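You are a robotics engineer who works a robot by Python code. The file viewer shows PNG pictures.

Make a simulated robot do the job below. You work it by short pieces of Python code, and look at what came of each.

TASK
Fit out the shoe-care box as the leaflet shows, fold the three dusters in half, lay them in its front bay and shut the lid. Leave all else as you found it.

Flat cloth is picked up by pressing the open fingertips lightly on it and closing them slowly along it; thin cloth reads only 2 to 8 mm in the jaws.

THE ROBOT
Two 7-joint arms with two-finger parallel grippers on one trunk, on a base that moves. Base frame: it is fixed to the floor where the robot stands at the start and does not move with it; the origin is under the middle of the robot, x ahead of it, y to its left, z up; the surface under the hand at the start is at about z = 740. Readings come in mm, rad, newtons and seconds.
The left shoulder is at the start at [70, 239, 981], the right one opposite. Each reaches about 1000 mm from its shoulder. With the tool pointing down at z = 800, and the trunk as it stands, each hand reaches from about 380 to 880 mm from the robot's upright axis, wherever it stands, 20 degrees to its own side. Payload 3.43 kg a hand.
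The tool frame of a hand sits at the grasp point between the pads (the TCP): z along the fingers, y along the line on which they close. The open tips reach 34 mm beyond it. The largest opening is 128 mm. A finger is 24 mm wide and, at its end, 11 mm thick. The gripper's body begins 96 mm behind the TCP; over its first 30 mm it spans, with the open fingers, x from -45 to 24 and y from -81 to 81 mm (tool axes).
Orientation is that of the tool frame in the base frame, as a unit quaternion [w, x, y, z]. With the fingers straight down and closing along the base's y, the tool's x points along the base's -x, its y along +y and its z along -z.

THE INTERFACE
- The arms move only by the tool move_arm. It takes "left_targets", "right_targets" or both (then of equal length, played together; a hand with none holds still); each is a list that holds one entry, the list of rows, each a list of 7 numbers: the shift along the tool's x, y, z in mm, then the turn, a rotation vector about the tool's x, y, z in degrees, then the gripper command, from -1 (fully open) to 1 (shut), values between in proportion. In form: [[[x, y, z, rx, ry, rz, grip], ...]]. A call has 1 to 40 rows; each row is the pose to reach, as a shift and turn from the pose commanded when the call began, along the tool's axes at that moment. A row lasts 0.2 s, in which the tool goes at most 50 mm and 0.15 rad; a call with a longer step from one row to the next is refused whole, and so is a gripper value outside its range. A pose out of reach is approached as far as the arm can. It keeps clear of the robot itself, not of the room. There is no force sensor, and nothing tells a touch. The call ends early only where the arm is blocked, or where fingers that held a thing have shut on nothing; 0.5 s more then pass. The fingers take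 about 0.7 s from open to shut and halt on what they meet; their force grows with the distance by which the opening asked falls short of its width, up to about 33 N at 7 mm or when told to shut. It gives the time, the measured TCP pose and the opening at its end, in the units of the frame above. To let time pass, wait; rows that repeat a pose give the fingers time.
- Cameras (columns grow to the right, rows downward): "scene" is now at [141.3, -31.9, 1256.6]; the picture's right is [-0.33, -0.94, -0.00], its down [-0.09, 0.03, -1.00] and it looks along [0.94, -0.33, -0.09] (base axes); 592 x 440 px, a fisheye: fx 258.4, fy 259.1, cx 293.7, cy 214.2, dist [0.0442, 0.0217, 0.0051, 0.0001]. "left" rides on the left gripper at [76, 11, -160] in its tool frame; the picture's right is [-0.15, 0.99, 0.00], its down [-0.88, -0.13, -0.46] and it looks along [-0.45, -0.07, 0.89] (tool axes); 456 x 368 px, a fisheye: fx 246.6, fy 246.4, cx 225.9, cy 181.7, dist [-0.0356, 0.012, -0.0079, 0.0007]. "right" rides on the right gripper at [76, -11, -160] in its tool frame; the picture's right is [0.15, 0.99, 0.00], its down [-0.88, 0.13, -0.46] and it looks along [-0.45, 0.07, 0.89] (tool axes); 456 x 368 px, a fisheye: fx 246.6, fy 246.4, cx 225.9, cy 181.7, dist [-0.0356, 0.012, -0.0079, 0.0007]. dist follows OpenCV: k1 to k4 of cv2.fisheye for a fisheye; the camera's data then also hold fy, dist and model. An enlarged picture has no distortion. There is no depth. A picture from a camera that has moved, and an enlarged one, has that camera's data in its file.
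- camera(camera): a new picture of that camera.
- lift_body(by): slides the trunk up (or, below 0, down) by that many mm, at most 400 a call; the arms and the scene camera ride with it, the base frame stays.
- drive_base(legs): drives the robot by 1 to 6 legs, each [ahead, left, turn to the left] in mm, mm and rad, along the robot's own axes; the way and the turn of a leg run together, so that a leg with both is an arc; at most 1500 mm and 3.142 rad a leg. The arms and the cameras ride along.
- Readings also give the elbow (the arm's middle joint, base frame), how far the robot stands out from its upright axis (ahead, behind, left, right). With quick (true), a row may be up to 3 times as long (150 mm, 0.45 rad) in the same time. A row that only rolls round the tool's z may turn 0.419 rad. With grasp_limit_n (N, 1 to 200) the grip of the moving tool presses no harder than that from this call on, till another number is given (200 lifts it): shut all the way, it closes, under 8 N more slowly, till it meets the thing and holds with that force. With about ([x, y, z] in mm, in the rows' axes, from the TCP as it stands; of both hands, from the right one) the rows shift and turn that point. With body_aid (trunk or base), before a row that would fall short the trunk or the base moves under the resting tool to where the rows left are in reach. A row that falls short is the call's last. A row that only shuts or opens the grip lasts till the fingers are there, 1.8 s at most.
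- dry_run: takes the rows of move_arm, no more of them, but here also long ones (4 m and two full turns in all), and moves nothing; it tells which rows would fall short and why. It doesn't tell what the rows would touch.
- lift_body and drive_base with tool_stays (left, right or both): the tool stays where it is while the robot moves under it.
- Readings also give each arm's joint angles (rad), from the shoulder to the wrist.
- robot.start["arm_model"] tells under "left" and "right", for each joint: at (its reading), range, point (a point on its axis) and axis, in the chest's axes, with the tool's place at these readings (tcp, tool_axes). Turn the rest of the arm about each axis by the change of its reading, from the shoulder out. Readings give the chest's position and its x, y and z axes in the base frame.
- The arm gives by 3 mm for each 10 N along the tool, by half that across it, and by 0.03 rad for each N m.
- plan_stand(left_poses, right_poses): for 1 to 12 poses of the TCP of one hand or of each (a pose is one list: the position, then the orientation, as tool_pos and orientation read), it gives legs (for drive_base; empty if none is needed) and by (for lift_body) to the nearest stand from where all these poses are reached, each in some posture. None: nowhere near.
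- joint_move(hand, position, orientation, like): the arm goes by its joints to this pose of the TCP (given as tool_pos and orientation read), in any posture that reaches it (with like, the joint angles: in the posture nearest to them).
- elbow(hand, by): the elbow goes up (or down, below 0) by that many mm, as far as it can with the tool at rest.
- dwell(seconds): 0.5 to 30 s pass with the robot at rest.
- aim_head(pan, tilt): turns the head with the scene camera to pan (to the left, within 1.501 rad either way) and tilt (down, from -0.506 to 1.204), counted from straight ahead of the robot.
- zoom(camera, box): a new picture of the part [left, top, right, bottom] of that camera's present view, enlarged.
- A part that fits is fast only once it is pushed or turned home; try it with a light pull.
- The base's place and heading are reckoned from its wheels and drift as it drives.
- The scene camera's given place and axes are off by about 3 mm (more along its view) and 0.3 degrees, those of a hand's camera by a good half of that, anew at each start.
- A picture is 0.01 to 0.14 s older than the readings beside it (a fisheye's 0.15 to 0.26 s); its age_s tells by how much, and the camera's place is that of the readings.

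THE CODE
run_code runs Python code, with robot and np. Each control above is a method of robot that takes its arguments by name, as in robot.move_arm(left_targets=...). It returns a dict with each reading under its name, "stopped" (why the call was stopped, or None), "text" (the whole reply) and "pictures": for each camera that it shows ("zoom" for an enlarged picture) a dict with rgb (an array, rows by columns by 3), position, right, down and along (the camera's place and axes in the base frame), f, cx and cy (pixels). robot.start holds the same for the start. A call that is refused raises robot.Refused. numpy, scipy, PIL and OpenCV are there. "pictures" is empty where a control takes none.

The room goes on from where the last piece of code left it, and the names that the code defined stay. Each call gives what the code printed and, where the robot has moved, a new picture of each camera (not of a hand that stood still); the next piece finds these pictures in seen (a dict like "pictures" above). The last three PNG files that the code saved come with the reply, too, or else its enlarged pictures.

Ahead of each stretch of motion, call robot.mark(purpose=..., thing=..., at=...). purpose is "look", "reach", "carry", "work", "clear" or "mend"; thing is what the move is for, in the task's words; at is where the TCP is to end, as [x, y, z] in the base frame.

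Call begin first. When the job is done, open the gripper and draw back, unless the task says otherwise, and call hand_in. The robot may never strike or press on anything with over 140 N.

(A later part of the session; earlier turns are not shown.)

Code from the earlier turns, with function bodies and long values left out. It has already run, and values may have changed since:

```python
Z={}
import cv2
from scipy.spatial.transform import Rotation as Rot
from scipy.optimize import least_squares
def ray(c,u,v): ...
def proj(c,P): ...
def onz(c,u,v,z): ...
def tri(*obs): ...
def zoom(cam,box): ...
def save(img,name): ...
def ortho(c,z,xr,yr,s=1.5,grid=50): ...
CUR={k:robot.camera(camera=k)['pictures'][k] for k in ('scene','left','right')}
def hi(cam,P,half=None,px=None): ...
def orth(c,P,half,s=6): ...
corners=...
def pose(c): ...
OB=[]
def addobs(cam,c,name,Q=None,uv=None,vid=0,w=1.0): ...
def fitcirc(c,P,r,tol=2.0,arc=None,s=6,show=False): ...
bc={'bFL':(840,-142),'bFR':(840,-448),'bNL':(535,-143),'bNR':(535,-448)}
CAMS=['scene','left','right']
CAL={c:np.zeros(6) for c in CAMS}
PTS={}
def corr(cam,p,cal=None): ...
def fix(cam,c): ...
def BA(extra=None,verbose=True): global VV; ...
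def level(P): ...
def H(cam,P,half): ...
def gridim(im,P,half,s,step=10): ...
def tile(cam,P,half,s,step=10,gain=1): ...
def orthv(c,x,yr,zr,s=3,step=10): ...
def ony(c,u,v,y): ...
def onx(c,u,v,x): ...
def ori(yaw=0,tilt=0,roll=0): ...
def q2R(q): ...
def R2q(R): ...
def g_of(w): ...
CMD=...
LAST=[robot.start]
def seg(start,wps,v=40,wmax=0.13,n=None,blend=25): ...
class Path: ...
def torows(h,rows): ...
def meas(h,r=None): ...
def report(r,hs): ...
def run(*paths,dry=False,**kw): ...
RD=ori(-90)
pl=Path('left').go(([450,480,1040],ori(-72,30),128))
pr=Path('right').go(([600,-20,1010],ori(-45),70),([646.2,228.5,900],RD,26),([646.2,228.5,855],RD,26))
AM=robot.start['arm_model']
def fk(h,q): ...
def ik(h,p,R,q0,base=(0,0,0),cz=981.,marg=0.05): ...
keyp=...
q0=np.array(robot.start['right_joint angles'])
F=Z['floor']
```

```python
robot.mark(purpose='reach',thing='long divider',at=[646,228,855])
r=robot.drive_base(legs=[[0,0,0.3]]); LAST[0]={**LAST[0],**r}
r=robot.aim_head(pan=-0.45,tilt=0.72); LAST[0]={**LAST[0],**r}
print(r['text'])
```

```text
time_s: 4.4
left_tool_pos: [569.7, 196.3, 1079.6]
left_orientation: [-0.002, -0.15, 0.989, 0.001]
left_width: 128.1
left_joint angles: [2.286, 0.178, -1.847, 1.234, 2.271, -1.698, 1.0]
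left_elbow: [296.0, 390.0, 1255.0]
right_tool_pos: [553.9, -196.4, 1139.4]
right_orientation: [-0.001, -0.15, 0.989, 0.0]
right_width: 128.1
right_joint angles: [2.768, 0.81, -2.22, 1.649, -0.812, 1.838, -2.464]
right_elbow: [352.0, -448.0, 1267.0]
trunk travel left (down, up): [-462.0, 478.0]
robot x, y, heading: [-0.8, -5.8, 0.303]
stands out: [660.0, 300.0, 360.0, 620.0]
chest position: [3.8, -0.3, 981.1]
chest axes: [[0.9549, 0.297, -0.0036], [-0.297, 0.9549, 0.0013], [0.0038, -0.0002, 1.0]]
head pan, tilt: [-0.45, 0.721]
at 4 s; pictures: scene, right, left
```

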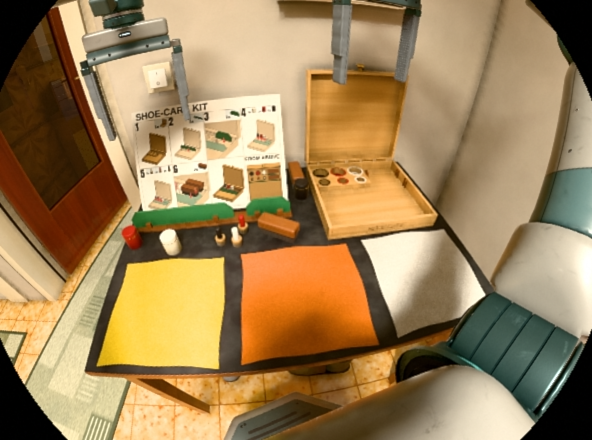

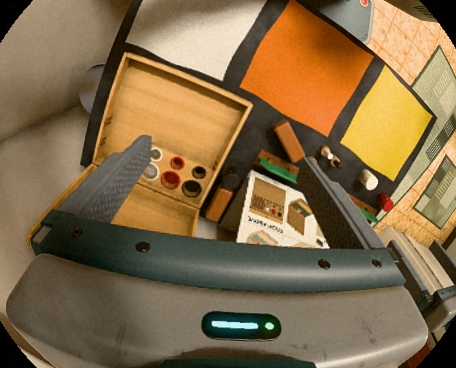

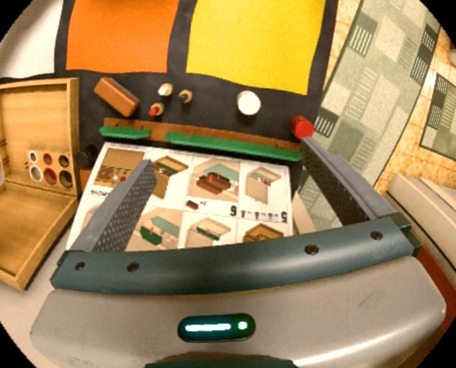

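```python
STAND=[0]; TT={0:np.zeros(3),1:np.zeros(3)}; VSTAND={0:0}; VID=[0]
STAND[0]=1
def T_of(st=None):
    t=TT[STAND[0] if st is None else st]; return Rot.from_euler('z',t[2]),np.array([t[0],t[1],0.])
def fix(cam,c):
    o,R=corr(cam,pose(c)); B,t=T_of(); o=B.apply(o)+t; R=B.as_matrix()@R
    d=dict(c); d.update(position=o,right=R[:,0],down=R[:,1],along=R[:,2]); d['raw']=pose(c); return d
def meas(h,r=None):
    r=r or LAST[0]; B,t=T_of(); return B.apply(np.array(r[h+'_tool_pos'],float))+t,B*q2R(r[h+'_orientation'])
def snap(*cams):
    for k in cams or CAMS: CUR[k]=robot.camera(camera=k)['pictures'][k]
def inview(cam,P,m=10):
    c=fix(cam,CUR[cam]); u,v=proj(c,P); Hh,W=c['rgb'].shape[:2]
    return m<u<W-m and m<v<Hh-m and np.hypot(u-c['cx'],v-c['cy'])<(265 if cam!='scene' else 310)
def addw(cam,z,name,Q,w=1.0):
    d=np.array(Q)-z['position']; d/=np.linalg.norm(d)
    Rm=np.stack([z['right'],z['down'],z['along']],1)
    OB.append((cam,VID[0],z['raw'],np.linalg.solve(Rm,d),name,w))
def observe(cams,names=None,tol=4,add=True,verbose=True):
    VID[0]+=1; VSTAND[VID[0]]=STAND[0]; out={}
    for cam in cams:
        for n in names or list(PTS):
            P=PTS[n]
            if n in bc or not inview(cam,P): continue
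            if n in corners:
                z=H(cam,P,32); im,f=orth(z,P,16,4)
                g=cv2.GaussianBlur(im.max(2).astype(np.float32),(0,0),1.0)
                if not 0.12<(g>(g.max()+g.min())/2).mean()<0.42 or np.ptp(g)<50: continue
                R=cv2.cornerMinEigenVal(g,15); R[:25]=0;R[-25:]=0;R[:,:25]=0;R[:,-25:]=0
                rr,cc=np.unravel_index(R.argmax(),R.shape)
                p=cv2.cornerSubPix(g,np.array([[[cc,rr]]],np.float32),(18,18),(3,3),(3,50,0.001))[0,0]; Q=f(*p)
            else:
                z=H(cam,P,45); r0=25.7 if n[0]=='H' else 17.7
                Q,r,e=fitcirc(z,P,r0,min(tol,2.5))
                if e>0.2 or abs(r-r0)>0.4: continue
            if np.linalg.norm(Q-P)>tol: continue
            out[(cam,n)]=Q-P
            if add: addw(cam,z,n,Q)
        if verbose: print(cam,{n:np.round(v[:2],1).tolist() for (c,n),v in out.items() if c==cam})
    return out
def BA(extra=level,verbose=True):
    names=[n for n in PTS]; ob=[o for o in OB if o[4] in names]
    views=sorted({(o[0],o[1]) for o in ob}); nv=len(views); ns=len(TT)
    x0=np.concatenate([np.concatenate([CAL[c] for c in CAMS]),np.concatenate([VV.get(v,np.zeros(6)) for v in views]),np.concatenate([TT[i] for i in range(ns)]),np.ravel([PTS[n] for n in names])])
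    ci=np.array([CAMS.index(o[0]) for o in ob]);vi=np.array([views.index((o[0],o[1])) for o in ob]);pi=np.array([names.index(o[4]) for o in ob]);si=np.array([VSTAND[o[1]] for o in ob])
    O=np.array([o[2]['position'] for o in ob]);RR=np.array([o[2]['R'] for o in ob]);D=np.array([o[3] for o in ob]);W=np.array([o[5] for o in ob])
    sig=np.array([[.0052]*3+[3,3,5],[.003]*3+[1.7,1.7,2.8],[.003]*3+[1.7,1.7,2.8]])
    def parts(x): return x[:18].reshape(3,6),x[18:18+6*nv].reshape(nv,6),x[18+6*nv:18+6*nv+3*ns].reshape(ns,3),x[18+6*nv+3*ns:].reshape(-1,3)
    def ro(x):
        cal,vv,tt,P=parts(x); t=cal[ci]+vv[vi]
        pos=O+np.einsum('nij,nj->ni',RR,t[:,3:]); d=np.einsum('nij,nj->ni',RR,Rot.from_rotvec(t[:,:3]).apply(D))
        B=Rot.from_rotvec(np.c_[np.zeros((len(si),2)),tt[si,2]]); pos=B.apply(pos)+np.c_[tt[si,:2],np.zeros(len(si))]; d=B.apply(d)
        q=P[pi]-pos; dist=np.linalg.norm(q,axis=1,keepdims=True); return np.cross(q/dist,d),dist
    def res(x):
        cal,vv,tt,P=parts(x); e,dist=ro(x)
        return np.concatenate([(e*W[:,None]/0.0005).ravel(),(cal/sig).ravel(),(vv/np.array([.001]*3+[.5]*3)).ravel(),tt[0]/[.01,.01,1e-5],(tt[1:]/[20,20,.05]).ravel(),extra(dict(zip(names,P)))])
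    s=least_squares(res,x0,x_scale='jac',loss='soft_l1',f_scale=2.5)
    cal,vv,tt,P=parts(s.x)
    for i,c in enumerate(CAMS): CAL[c]=cal[i].copy()
    for i in range(ns): TT[i]=tt[i].copy()
    PTS.update(dict(zip(names,P))); VV.update(dict(zip(views,vv)))
    if verbose:
        e,dist=ro(s.x); em=np.linalg.norm(e,axis=1)*dist[:,0]
        print('rms mm',np.sqrt((em**2).mean()),'max',em.max(),ob[em.argmax()][0:2],ob[em.argmax()][4])
        for c in CAMS: print(c,np.degrees(CAL[c][:3]),CAL[c][3:])
        print('stand',TT[STAND[0]][:2],np.degrees(TT[STAND[0]][2]))
P0={k:v.copy() for k,v in PTS.items()}
snap()
o=observe(CAMS,tol=10,add=False)
```

```text
scene {'yFL': [1.7, -0.2], 'yFR': [1.5, -0.4], 'oFL': [1.4, -0.5], 'oFR': [1.2, -0.9], 'wFL': [1.2, -0.9], 'wFR': [1.0, -1.5], 'yNR': [1.0, -0.2], 'oNL': [0.9, -0.3], 'oNR': [0.6, -0.6], 'wNL': [0.6, -0.3], 'Hb': [2.2, -1.3], 'Hr': [2.1, -1.5], 'Hw': [2.2, -1.7], 'hb': [2.0, -1.3], 'hr': [1.9, -1.4], 'hw': [2.0, -1.6]}
left {'yFL': [-0.6, 0.4], 'yFR': [-0.3, 0.4], 'oFL': [-0.5, 0.4], 'oFR': [-0.2, 0.3], 'wFL': [-0.3, 0.5], 'Hb': [-0.3, 0.7], 'Hr': [-0.4, 0.8], 'Hw': [-0.4, 0.7], 'hb': [-0.3, 0.6], 'hr': [-0.3, 0.8], 'hw': [-0.2, 0.6]}
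right {'yFL': [-0.9, 0.7], 'yFR': [-0.8, 0.7], 'oFL': [-1.0, 0.7], 'oFR': [-0.7, 0.6], 'wFL': [-0.8, 0.3], 'wFR': [-0.6, 0.4], 'oNL': [-0.9, 0.7], 'Hb': [-0.6, 0.7], 'Hr': [-0.6, 0.7], 'Hw': [-0.7, 0.5], 'hb': [-0.5, 0.6], 'hr': [-0.6, 0.6], 'hw': [-0.6, 0.7]}
at 4 s; pictures: 203_zoom.png, 204_zoom.png, 205_zoom.png
```

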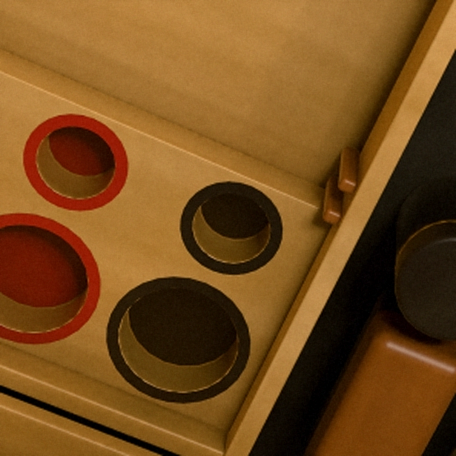

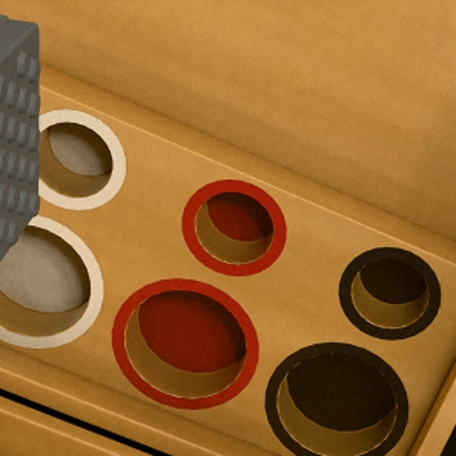

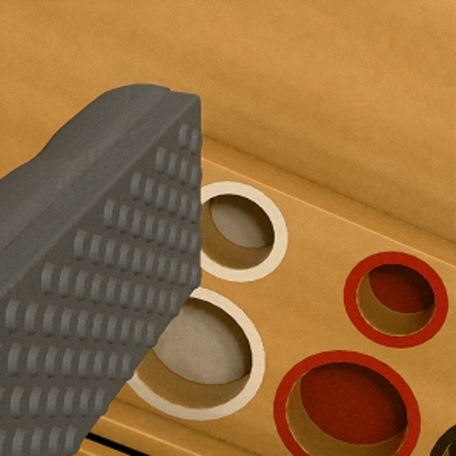

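```python
import inspect
o=observe(CAMS,tol=10,verbose=False)
def BA(extra=level,verbose=True):
    names=[n for n in PTS]; ob=[o for o in OB if o[4] in names]
    views=sorted({(o[0],o[1]) for o in ob}); nv=len(views); ns=len(TT)
    x0=np.concatenate([np.concatenate([CAL[c] for c in CAMS]),np.concatenate([VV.get(v,np.zeros(6)) for v in views]),np.concatenate([TT[i] for i in range(ns)]),np.ravel([PTS[n] for n in names])])
    ci=np.array([CAMS.index(o[0]) for o in ob]);vi=np.array([views.index((o[0],o[1])) for o in ob]);pi=np.array([names.index(o[4]) for o in ob]);si=np.array([VSTAND[o[1]] for o in ob])
    O=np.array([o[2]['position'] for o in ob]);RR=np.array([o[2]['R'] for o in ob]);D=np.array([o[3] for o in ob]);W=np.array([o[5] for o in ob])
    sig=np.array([[.0052]*3+[3,3,5],[.003]*3+[1.7,1.7,2.8],[.003]*3+[1.7,1.7,2.8]])
    vs=np.array([[.002]*3+[.5]*3 if v[0]=='scene' else [.0012]*3+[.5]*3 for v in views])
    def parts(x): return x[:18].reshape(3,6),x[18:18+6*nv].reshape(nv,6),x[18+6*nv:18+6*nv+3*ns].reshape(ns,3),x[18+6*nv+3*ns:].reshape(-1,3)
    def ro(x):
        cal,vv,tt,P=parts(x); t=cal[ci]+vv[vi]
        pos=O+np.einsum('nij,nj->ni',RR,t[:,3:]); d=np.einsum('nij,nj->ni',RR,Rot.from_rotvec(t[:,:3]).apply(D))
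        B=Rot.from_rotvec(np.c_[np.zeros((len(si),2)),tt[si,2]]); pos=B.apply(pos)+np.c_[tt[si,:2],np.zeros(len(si))]; d=B.apply(d)
        q=P[pi]-pos; dist=np.linalg.norm(q,axis=1,keepdims=True); return np.cross(q/dist,d),dist
    def res(x):
        cal,vv,tt,P=parts(x); e,dist=ro(x)
        # the world frame is pinned (x, y, yaw) to the first survey
        dP=np.array([P[i][:2]-P0[n][:2] for i,n in enumerate(names)]); c=np.array([P0[n][:2] for n in names]); c=c-c.mean(0)
        pin=np.r_[dP.mean(0)/0.02,(c[:,0]*dP[:,1]-c[:,1]*dP[:,0]).sum()/(c**2).sum()/5e-5]
        return np.concatenate([(e*W[:,None]/0.0005).ravel(),(cal/sig).ravel(),(vv/vs).ravel(),pin,(tt/[20,20,.05]).ravel(),(tt[0]-tt[1])/[2,2,.003],extra(dict(zip(names,P)))])
    s=least_squares(res,x0,x_scale='jac',loss='soft_l1',f_scale=2.5)
    cal,vv,tt,P=parts(s.x)
    for i,c in enumerate(CAMS): CAL[c]=cal[i].copy()
    for i in range(ns): TT[i]=tt[i].copy()
    PTS.update(dict(zip(names,P))); VV.update(dict(zip(views,vv)))
    if verbose:
        e,dist=ro(s.x); em=np.linalg.norm(e,axis=1)*dist[:,0]
        print('rms mm',np.sqrt((em**2).mean()),'max',em.max(),ob[em.argmax()][0:2],ob[em.argmax()][4])
        for c in CAMS: print(c,np.degrees(CAL[c][:3]),CAL[c][3:])
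        print('stand',TT[STAND[0]][:2],np.degrees(TT[STAND[0]][2]),'dz',np.mean([PTS[n][2]-P0[n][2] for n in names]))
BA()
def resync(*hs):
    for h in hs or ('left','right'):
        p,R=meas(h); CMD[h]['p']=p; CMD[h]['R']=R
resync()
pl=Path('left').go(([440,500,1040],ori(-72,30),128))
pr=Path('right').go(([610,40,1000],ori(-40),70),([646.2,228.5,900],RD,26),([646.2,228.5,850],RD,26))
r=run(pl,pr,dry=True)
if 'every row' in r['text']:
    robot.mark(purpose='reach',thing='long divider',at=[646,228,804])
    run(pl,pr)
```

```text
rms mm 0.07643737648465364 max 0.2210166296874979 ('right', 2) wFL
scene [-0.43 -0.05  0.08] [ 0.11  0.6  -5.82]
left [-0.07  0.12 -0.01] [-0.42 -0.89  0.32]
right [-0.13 -0.02  0.09] [-0.35  1.02  0.56]
stand [0.6  0.13] -0.026242930674016063 dz 0.08322740606271986
18 rows: every row is in reach
left at [ 438.13  500.63 1040.2 ] err [-1.87  0.63  0.2 ] rot err deg [-0.06  0.12  0.05] w 128.1 q [2.023, 1.04, -1.503, 1.529, 2.238, -1.719, -0.871] elbow [100.0, 652.0, 1091.0]
right at [644.7  229.83 851.  ] err [-1.5   1.33  1.  ] rot err deg [-0.08  0.08  0.3 ] w 26.9 q [2.079, -0.003, -2.224, 1.183, -0.819, 1.255, -0.387] elbow [496.0, -67.0, 1173.0]
t 9.2 stopped None chest [3.5, 2.9, 982.0] base [-0.9, -5.8, 0.303]
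at 9 s; pictures: scene, right, left, 245_zoom.png, 246_zoom.png, 247_zoom.png
```

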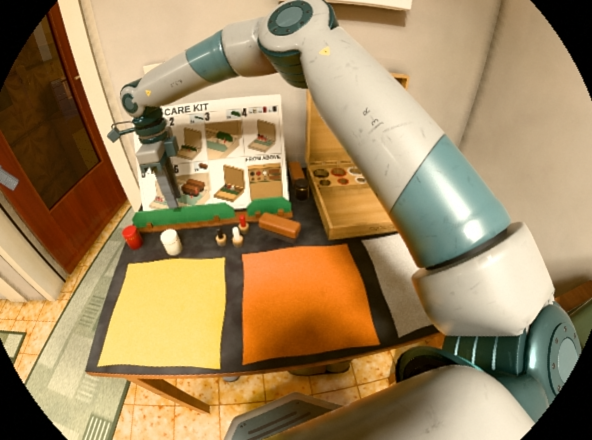

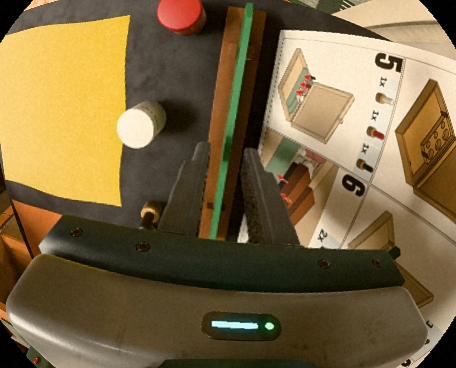

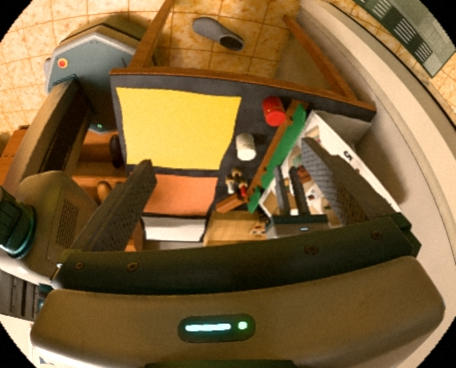

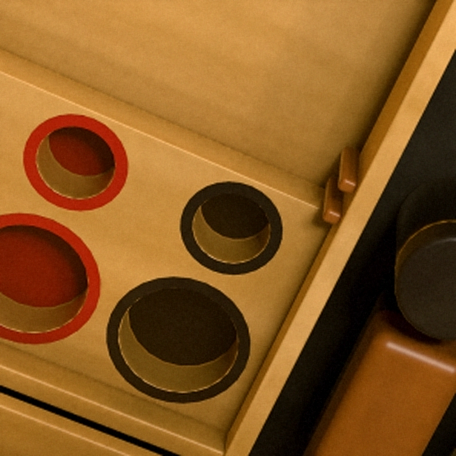

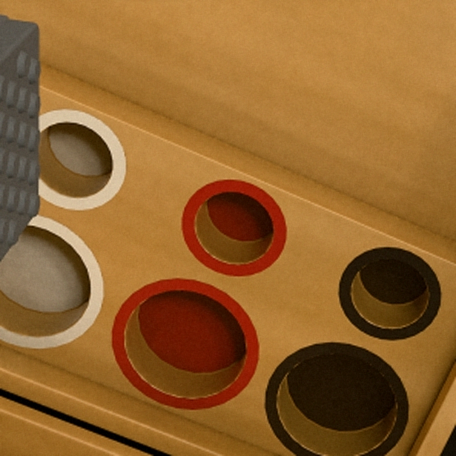

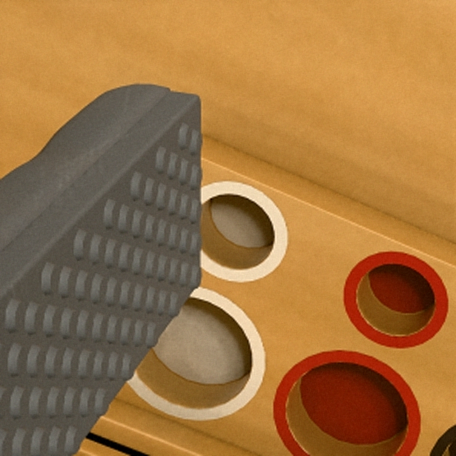

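```python
snap()
o=observe(['right','left','scene'],tol=4); BA()
def draw(z,P,col=(0,255,255),closed=False,im=None,pts=False):
    im=np.ascontiguousarray(z['rgb']).copy() if im is None else im
    uv=proj(z,np.array(P,float))
    if pts:
        for u in uv: cv2.drawMarker(im,tuple(int(round(a)) for a in u),col,0,7,1)
    else: cv2.polylines(im,[np.round(uv*16).astype(np.int32)],closed,col,1,cv2.LINE_AA,4)
    return im
def tipquads(h,w=None):
    p,R=meas(h); w=LAST[0][h+'_width'] if w is None else w
    return [p+R.apply([[-12,s*w/2,34],[12,s*w/2,34],[12,s*(w/2+11),34],[-12,s*(w/2+11),34]]) for s in (-1,1)]
z=H('right',[645,228,812],45); im=None
for q in tipquads('right'): im=draw(z,q,closed=True,im=im)
for x in (643.4,649.2): im=draw(z,[[x,180,796.8],[x,300,796.8]],(255,0,0),im=im)
save(cv2.resize(im,None,fx=2,fy=2),'a.png')
save(np.hstack([tile('right',[646,345,796.8],20,10),tile('right',[646,260,796.8],20,10),tile('right',[646,120,796.8],20,10)]),'b.png')
print(meas('right')[0])
```

```text
right {}
left {}
scene {'yFL': [0.7, 0.4], 'yFR': [0.8, 0.2], 'oFL': [0.8, 0.1], 'oFR': [1.0, -0.1], 'wFL': [1.1, -0.1], 'yNR': [0.5, 0.0], 'oNL': [0.5, -0.1], 'oNR': [0.5, -0.2], 'wNL': [0.6, -0.1], 'Hb': [1.6, -0.1], 'Hr': [1.6, -0.2], 'Hw': [1.8, -0.4], 'hb': [1.5, -0.1], 'hr': [1.5, -0.3], 'hw': [1.6, -0.5]}
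rms mm 0.07422523080614572 max 0.23868498958800544 ('right', 2) wFL
scene [-0.45 -0.05  0.09] [ 0.12  0.61 -5.8 ]
left [-0.07  0.12 -0.01] [-0.42 -0.9   0.33]
right [-0.13 -0.02  0.09] [-0.35  1.03  0.55]
stand [0.59 0.15] -0.027894069931545147 dz 0.08794628507006932
[644.7  229.84 851.  ]
at 9 s; pictures: a.png, b.png
```

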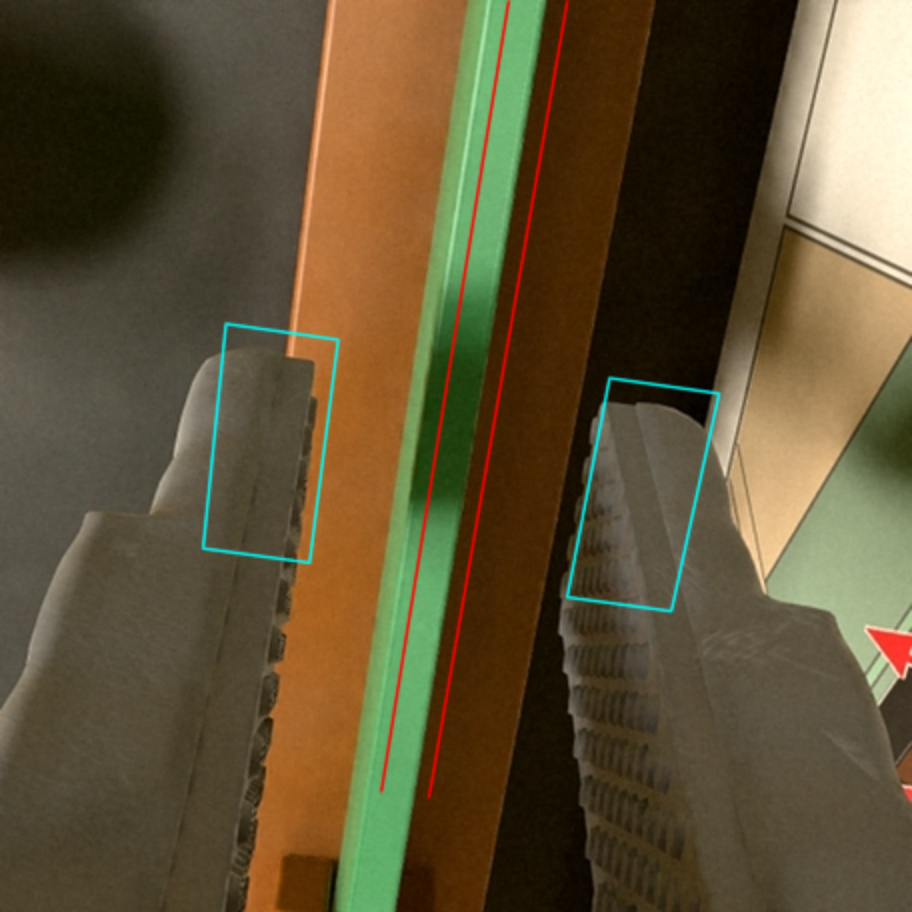

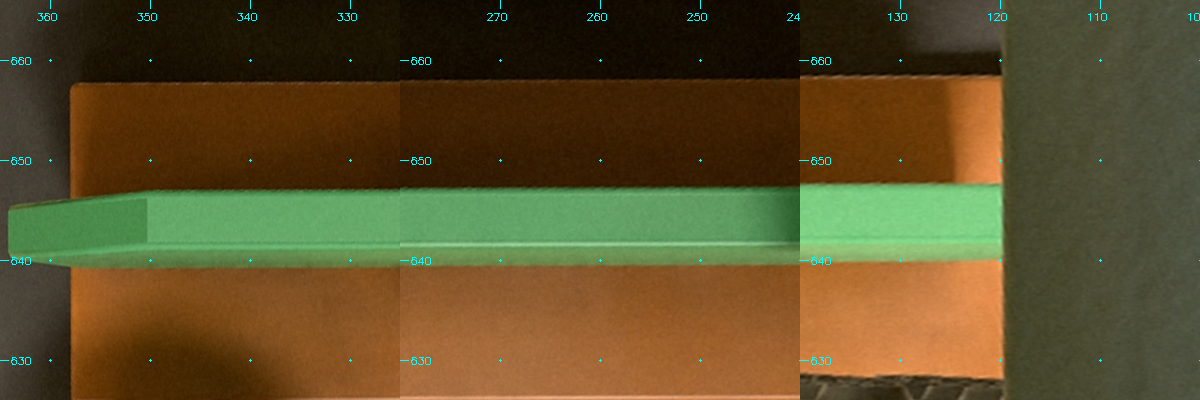

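```python
def showpts(cam,names,half=16):
    ims=[]
    for n in names:
        if inview(cam,PTS[n],4):
            im=tile(cam,PTS[n],half,5); cv2.drawMarker(im,(half*5,half*5),(0,0,255),0,14,1); cv2.putText(im,n,(40,half*10-5),0,0.6,(255,0,0),2); ims.append(im)
    return np.hstack(ims) if ims else np.zeros((10,10,3))
save(showpts('right',[n for n in corners if n in PTS]),'a.png');save(showpts('left',[n for n in corners if n in PTS]),'b.png')
```

```text
at 9 s; pictures: a.png, b.png
```

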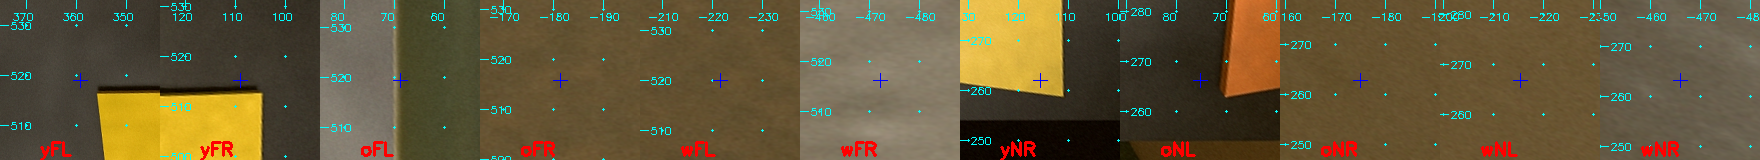

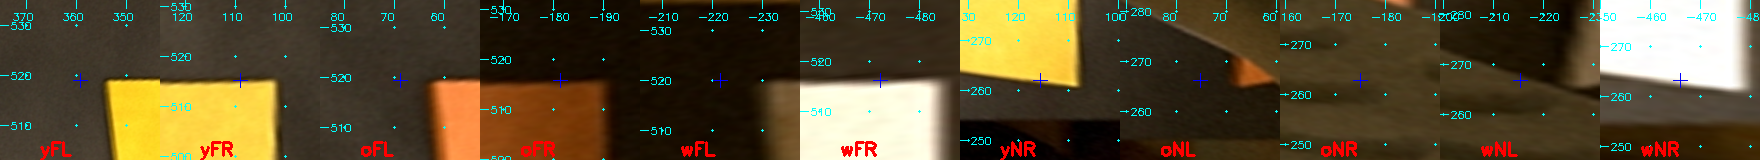

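```python
o=observe(['right'],['yFL','yFR','yNR','oNL'],tol=10)
o=observe(['left'],['yFL','yFR','yNR','oFR'],tol=12)
BA()
o=observe(['left'],['wFR','wNR'],tol=8)
BA()
print({k:v for k,v in VV.items()})
print(TT, PTS['Hw'],PTS['yFL'],PTS['bNL'])
z=H('right',[645,228,812],45); im=None
for q in tipquads('right'): im=draw(z,q,closed=True,im=im)
for x in (643.4,649.2): im=draw(z,[[x,180,796.8],[x,300,796.8]],(255,0,0),im=im)
save(cv2.resize(im,None,fx=2,fy=2),'a.png')
print(meas('right')[0])
```

```text
right {'yFL': [-2.5, -3.4], 'yFR': [-2.5, -4.4], 'oNL': [-3.5, -4.8]}
left {'yFL': [-0.1, -5.4], 'yFR': [-0.1, -7.2], 'yNR': [-1.4, -7.7], 'oFR': [-0.5, -9.2]}
rms mm 0.08059894611945204 max 0.22467415944557606 ('right', 2) wFL
scene [-0.47 -0.03  0.11] [ 0.9   0.15 -6.75]
left [-0.02  0.13  0.04] [-1.49 -1.7  -0.96]
right [-0.12 -0.02  0.13] [ 0.09 -0.16 -0.55]
stand [2.51 0.19] 0.004014309833826883 dz 2.153707753406934
left {'wFR': [-0.6, -1.6], 'wNR': [-1.0, -2.2]}
rms mm 0.08102082860006987 max 0.2232076976642759 ('right', 2) wFL
scene [-0.48 -0.03  0.11] [ 0.88  0.1  -6.88]
left [-0.    0.14  0.04] [-1.48 -1.65 -1.04]
right [-0.12 -0.02  0.14] [ 0.06 -0.18 -0.64]
stand [2.59 0.15] 0.008794862285552185 dz 2.1709186310883384
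{('left', 0): array([-0.  ,  0.  , -0.  , -0.13, -0.08,  0.03]), ('right', 0): array([-0.  ,  0.  ,  0.  ,  0.09,  0.07, -0.05]), ('scene', 0): array([ 0.  ,  0.  ,  0.  , -0.02, -0.09, -0.04]), ('left', 2): array([-0.  , -0.  , -0.  , -0.1 ,  0.03, -0.09]), ('right', 2): array([-0.  , -0.  , -0.  , -0.03,  0.  ,  0.09]), ('scene', 2): array([-0.  , -0.  , -0.  ,  0.  ,  0.08, -0.07]), ('scene', 3): array([-0.  ,  0.  ,  0.  ,  0.05,  0.02,  0.05]), ('left', 5): array([ 0.  ,  0.  ,  0.  ,  0.06, -0.04, -0.  ]), ('right', 4): array([ 0.  , -0.  ,  0.  , -0.05, -0.09, -0.07]), ('left', 6): array([ 0.  ,  0.  ,  0.  ,  0.05, -0.04,  0.02])}
{0: array([2.36, 0.14, 0.  ]), 1: array([2.59, 0.15, 0.  ])} [ 786.24 -293.54  767.06] [519.17 357.97 742.46] [ 536.14 -141.28  780.52]
[646.55 230.25 851.  ]
at 9 s; pictures: a.png
```

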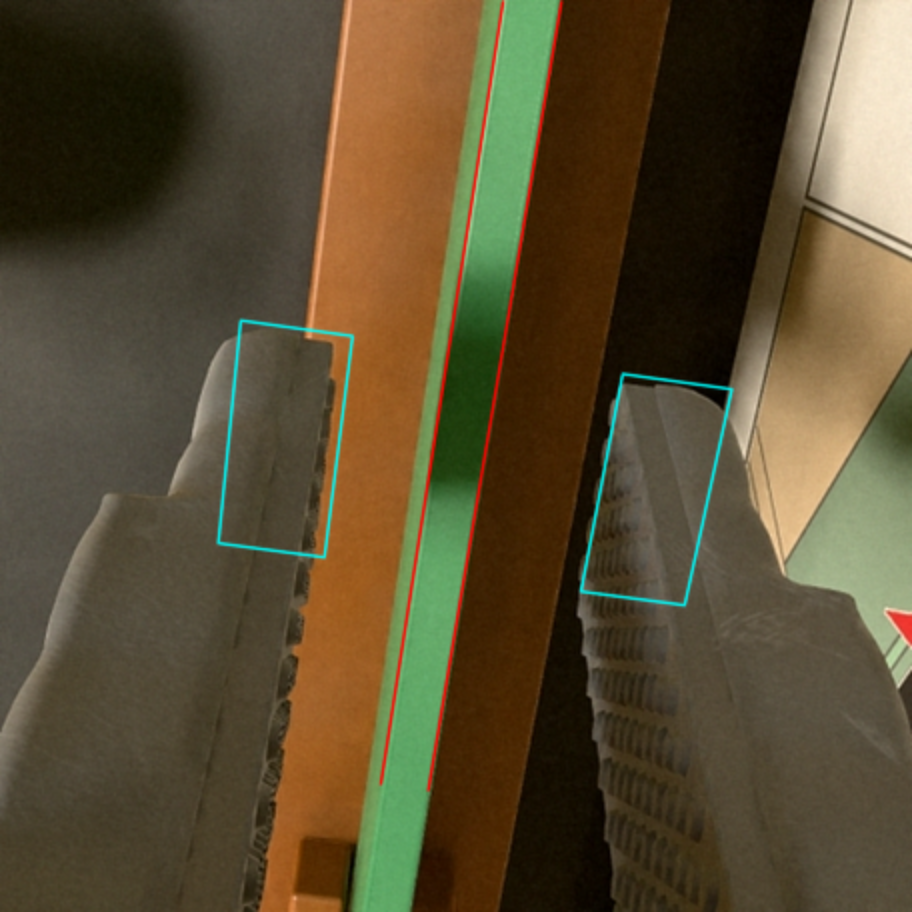

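```python
resync()
RD=ori(-89.87)
robot.mark(purpose='reach',thing='long divider',at=[647,228.3,806])
run(Path('right').go(([646.9,228.3,806],RD),v=25).grip(0))
GP=meas('right')
snap('right','scene')
save(np.hstack([tile('right',[646,320,798.9],20,10),tile('right',[646,260,798.9],20,10)]),'b.png')
```

```text
right at [646.65 228.15 806.3 ] err [-0.25 -0.15  0.3 ] rot err deg [ 0.   -0.32 -0.2 ] w 4.8 q [2.011, 0.016, -2.203, 1.227, -0.913, 1.203, -0.325] elbow [511.0, -72.0, 1146.0]
t 11.0 stopped None chest [3.7, 2.9, 980.8] base [-0.8, -5.8, 0.303]
at 11 s; pictures: scene, right, b.png
```

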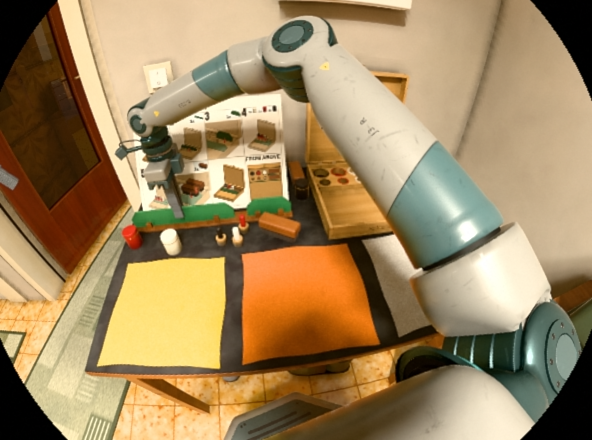

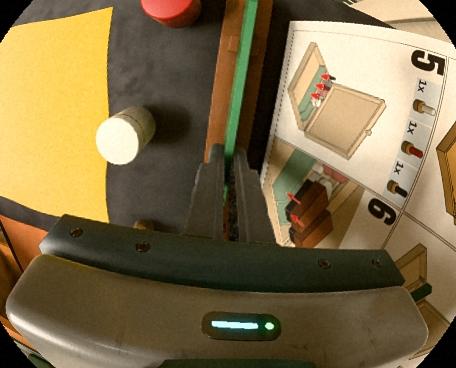

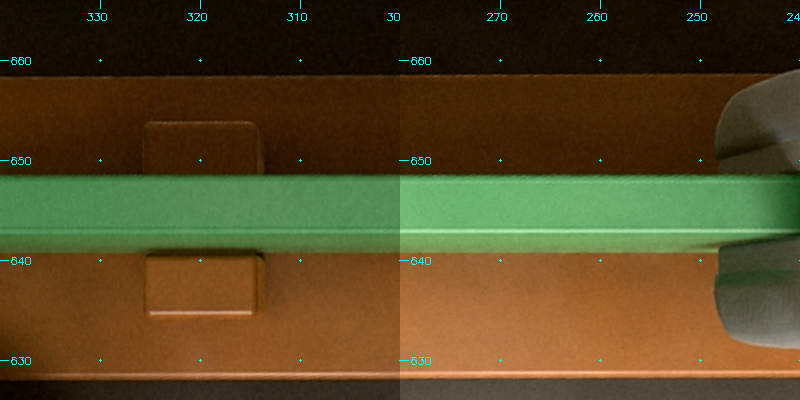

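```python
robot.mark(purpose='carry',thing='long divider',at=[707,-294,806])
p=Path('right').go(([646.9,228.3,850],),([646.9,215,890],),([660,-150,895],),([707,-294.2,885],),([707,-294.2,846],),blend=22)
run(p)
snap('right','scene')
o=observe(['right','scene'],tol=5,add=False)
Z['a']=H('scene',[707,-294,790],170)
Z['b']=H('right',[707,-185,779],55)
```

```text
right at [ 704.93 -294.15  845.3 ] err [-2.07  0.05 -0.7 ] rot err deg [ 0.   -0.16 -0.28] w 4.8 q [2.161, 1.1, -2.133, 1.632, -1.321, 1.525, -0.812] elbow [431.0, -503.0, 1089.0]
t 15.9 stopped None chest [3.5, 0.9, 981.0] base [-0.9, -5.8, 0.303]
right {'Hb': [1.8, 1.5], 'Hr': [1.9, 1.4], 'Hw': [1.9, 1.3], 'hb': [1.7, 1.5], 'hr': [1.7, 1.4], 'hw': [1.8, 1.3]}
scene {'yFL': [0.5, 0.3], 'yFR': [0.6, 0.3], 'oFL': [0.6, 0.3], 'oFR': [0.8, 0.2], 'wFL': [0.8, 0.2], 'wFR': [1.1, -0.2], 'yNR': [0.4, 0.3], 'oNL': [0.4, 0.2], 'oNR': [0.6, 0.1], 'wNL': [0.6, 0.2], 'Hb': [1.1, -0.0]}
at 16 s; pictures: scene, right, 374_zoom.png, 375_zoom.png, 376_zoom.png
```

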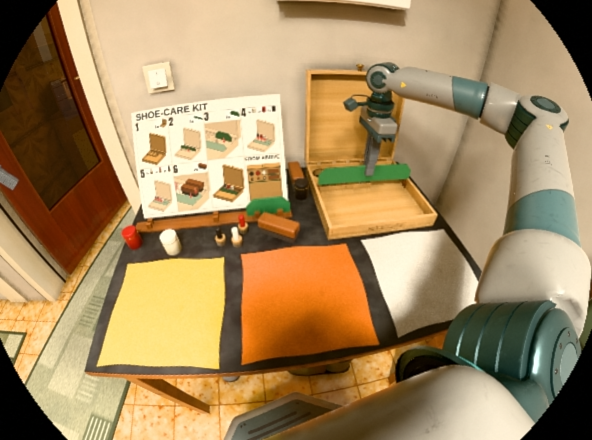

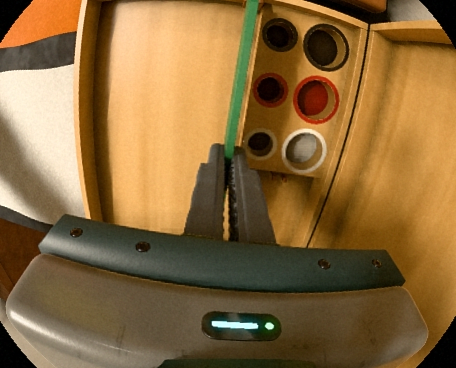

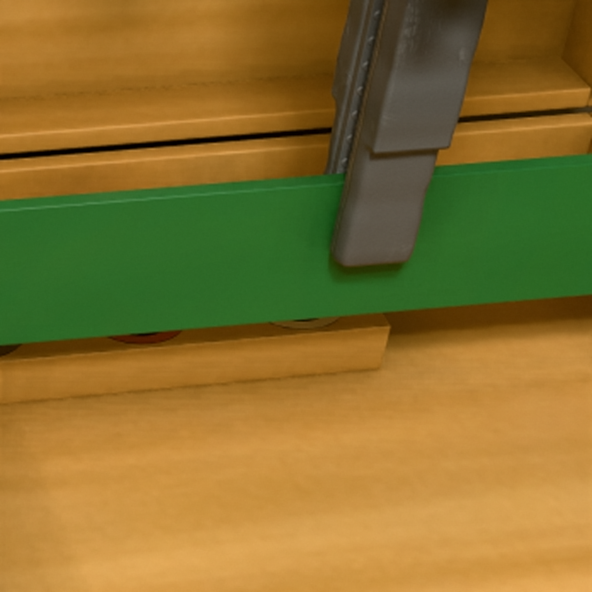

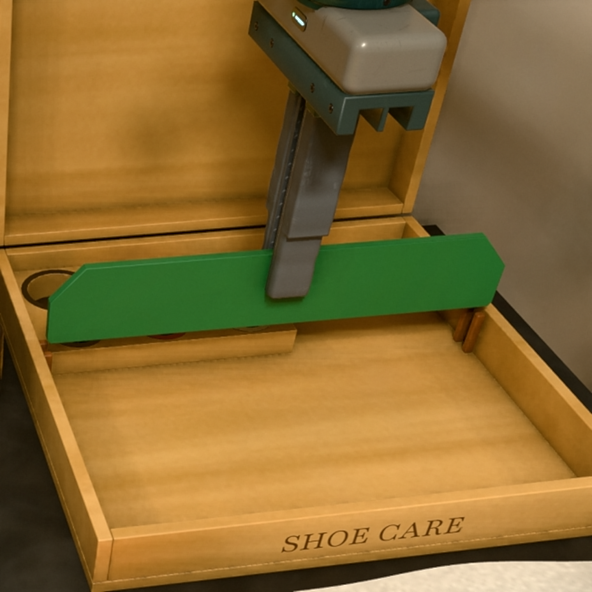

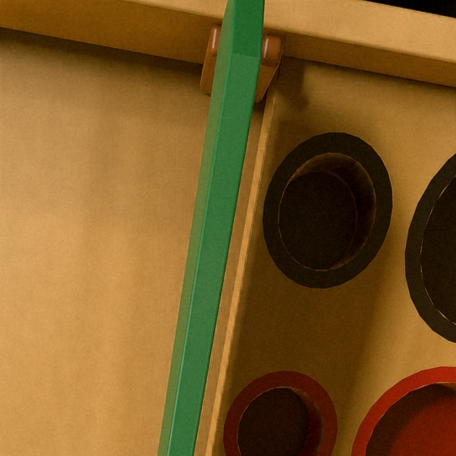

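```python
LOC={c:(Rot.identity(),np.zeros(3),np.zeros(3)) for c in CAMS}
_fix0=fix
def fix(cam,c):
    d=_fix0(cam,c); Rr,t,_=LOC[cam]
    d.update(position=d['position']+t,right=Rr.apply(d['right']),down=Rr.apply(d['down']),along=Rr.apply(d['along'])); return d
_snap0=snap
def snap(*cams):
    _snap0(*cams)
    for c in cams or CAMS: LOC[c]=(Rot.identity(),np.zeros(3),np.zeros(3))
def localize(cam,names=None,tol=5,rs=None):
    LOC[cam]=(Rot.identity(),np.zeros(3),np.zeros(3))
    o=observe([cam],names,tol=tol,add=False,verbose=False); c=fix(cam,CUR[cam]); O=c['position']
    if not o: print('no features'); return
    ns=[n for _,n in o]; D=np.array([PTS[n]+o[(cam,n)]-O for n in ns]); D/=np.linalg.norm(D,axis=1,keepdims=True); P=np.array([PTS[n] for n in ns])
    rs=rs or (.002 if cam=='scene' else .0012)
    def f(x):
        q=P-O-x[3:]; dist=np.linalg.norm(q,axis=1,keepdims=True)
        return np.r_[(np.cross(q,Rot.from_rotvec(x[:3]).apply(D))/0.12).ravel(),x[:3]/rs,x[3:]/1.0]
    s=least_squares(f,np.zeros(6),loss='soft_l1',f_scale=2.)
    LOC[cam]=(Rot.from_rotvec(s.x[:3]),s.x[3:],O)
    print(cam,'local fix',ns,'rot',np.degrees(s.x[:3]),'t',s.x[3:],'rms',0.12*np.sqrt((s.fun[:-6]**2).mean()*3).round(2))
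def toolfix(h):
    p,R=meas(h); Rr,t,O=LOC[h]
    return (p,R) if not O.any() else (O+t+Rr.apply(p-O),Rr*R)
localize('right'); localize('scene')
print(toolfix('right')[0])
save(np.vstack([np.hstack([tile('right',[707,-158,778.8],15,12,5),tile('right',[707,-172,837.9],15,12,5),tile('right',[707,-215,837.9],15,12,5),tile('right',[707,-262,837.9],15,12,5)]),
np.hstack([tile('right',[707,-165,786.4],15,12,5),tile('right',[707,-215,786.4],15,12,5),tile('right',[707,-265,786.4],15,12,5),tile('right',[707,-265,767],15,12,5)])]),'a.png')
save(np.hstack([orthv(H('scene',[702,-160,800],50),702,(-190,-130),(760,850),9),orthv(H('scene',[702,-430,800],50),702,(-460,-400),(760,850),9)]),'b.png')
```

```text
right local fix ['Hb', 'Hr', 'Hw', 'hb', 'hr'] rot [-0.01  0.03 -0.05] t [-1.54 -1.32 -0.36] rms 0.0372
scene local fix ['yFL', 'yFR', 'oFL', 'oFR', 'wFL', 'wFR', 'yNR', 'oNL', 'oNR', 'wNL', 'Hb'] rot [ 0.03  0.03 -0.01] t [-0.26 -0.4   0.  ] rms 0.08639999999999999
[ 703.25 -295.49  844.95]
at 16 s; pictures: a.png, b.png
```

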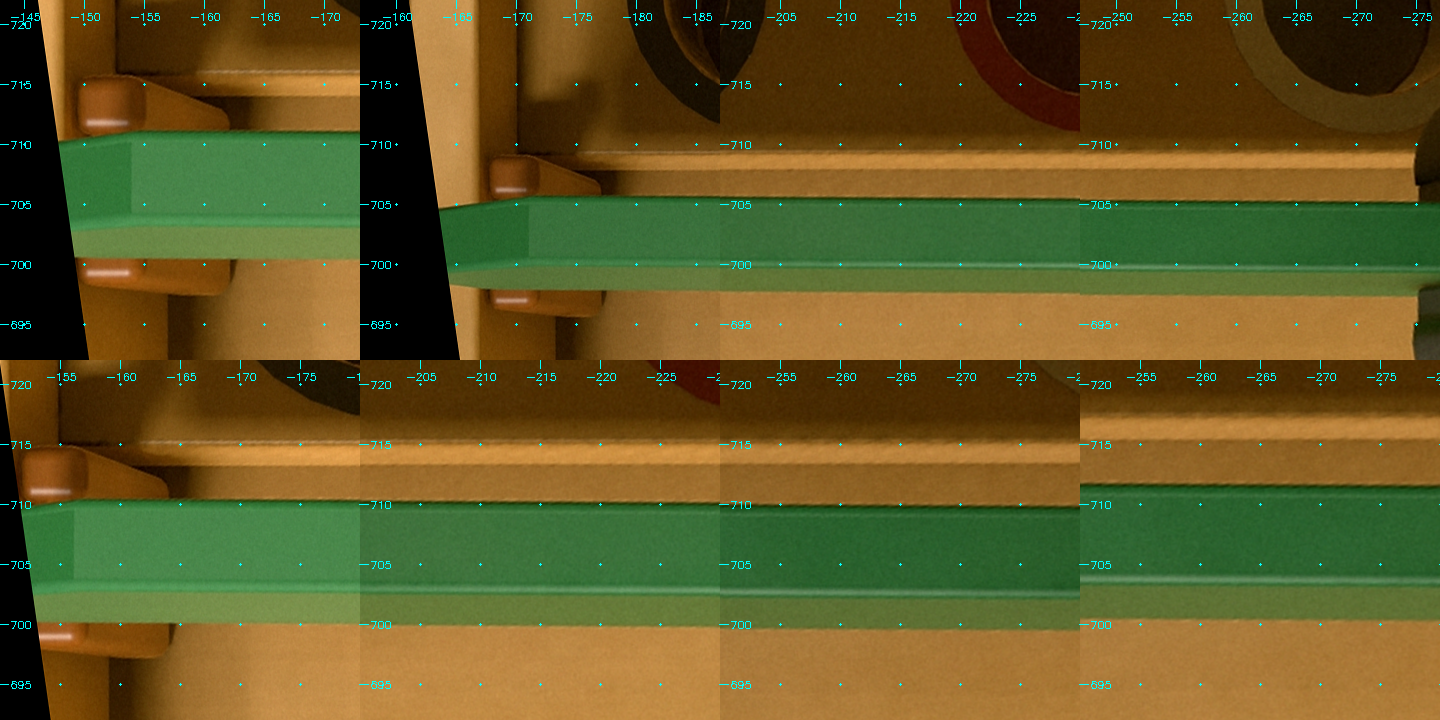

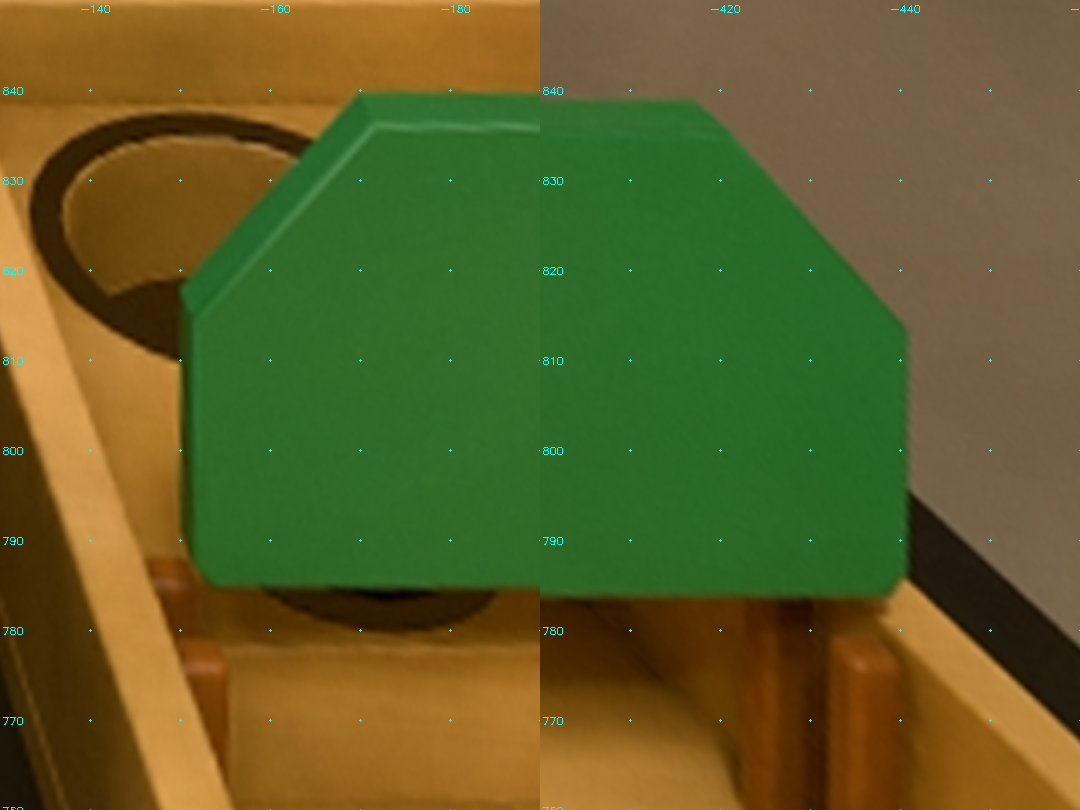

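```python
def nudge(h,d,rv=(0,0,0),**k):
    c=CMD[h]; return Path(h).go((c['p']+np.array(d,float),Rot.from_rotvec(np.radians(rv))*c['R']),**k)
m0=meas('right')
run(nudge('right',[4.95,0.65,-3],(0,0,0.42),n=3))
m1=meas('right'); print('moved',m1[0]-m0[0],np.degrees((m1[1]*m0[1].inv()).as_rotvec()))
snap('right','scene'); localize('right'); localize('scene'); print(toolfix('right')[0])
zt=m1[0][2]-7.4; zb=zt-51.5
save(np.vstack([np.hstack([tile('right',[707,-158,778.8],15,12,5),tile('right',[707,-172,zt],15,12,5),tile('right',[707,-215,zt],15,12,5),tile('right',[707,-262,zt],15,12,5)]),
np.hstack([tile('right',[707,-165,zb],15,12,5),tile('right',[707,-215,zb],15,12,5),tile('right',[707,-265,zb],15,12,5),tile('right',[707,-265,767],15,12,5)])]),'a.png')
save(np.hstack([orthv(H('scene',[704,-160,800],50),704.3,(-190,-130),(760,850),9),orthv(H('scene',[704,-430,800],50),704.6,(-460,-400),(760,850),9)]),'b.png')
```

```text
right at [ 710.63 -293.34  843.  ] err [-1.32  0.21 -0.  ] rot err deg [ 0.   -0.16 -0.14] w 4.8 q [2.149, 1.087, -2.131, 1.611, -1.319, 1.52, -0.833] elbow [435.0, -500.0, 1089.0]
t 16.9 stopped None chest [3.6, 0.9, 981.0] base [-0.8, -5.8, 0.303]
moved [ 5.7  0.8 -2.3] [-0.    0.    0.57]
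right local fix ['Hb', 'Hr', 'Hw', 'hb', 'hr'] rot [ 0.    0.03 -0.04] t [-2.3  -0.85 -0.14] rms 0.049199999999999994
scene local fix ['yFL', 'yFR', 'oFL', 'oFR', 'wFL', 'wFR', 'yNR', 'oNL', 'oNR', 'wNL', 'Hb'] rot [ 0.03  0.03 -0.01] t [-0.17 -0.36  0.01] rms 0.0936
[ 708.18 -294.2   842.85]
at 17 s; pictures: scene, right, a.png, b.png
```

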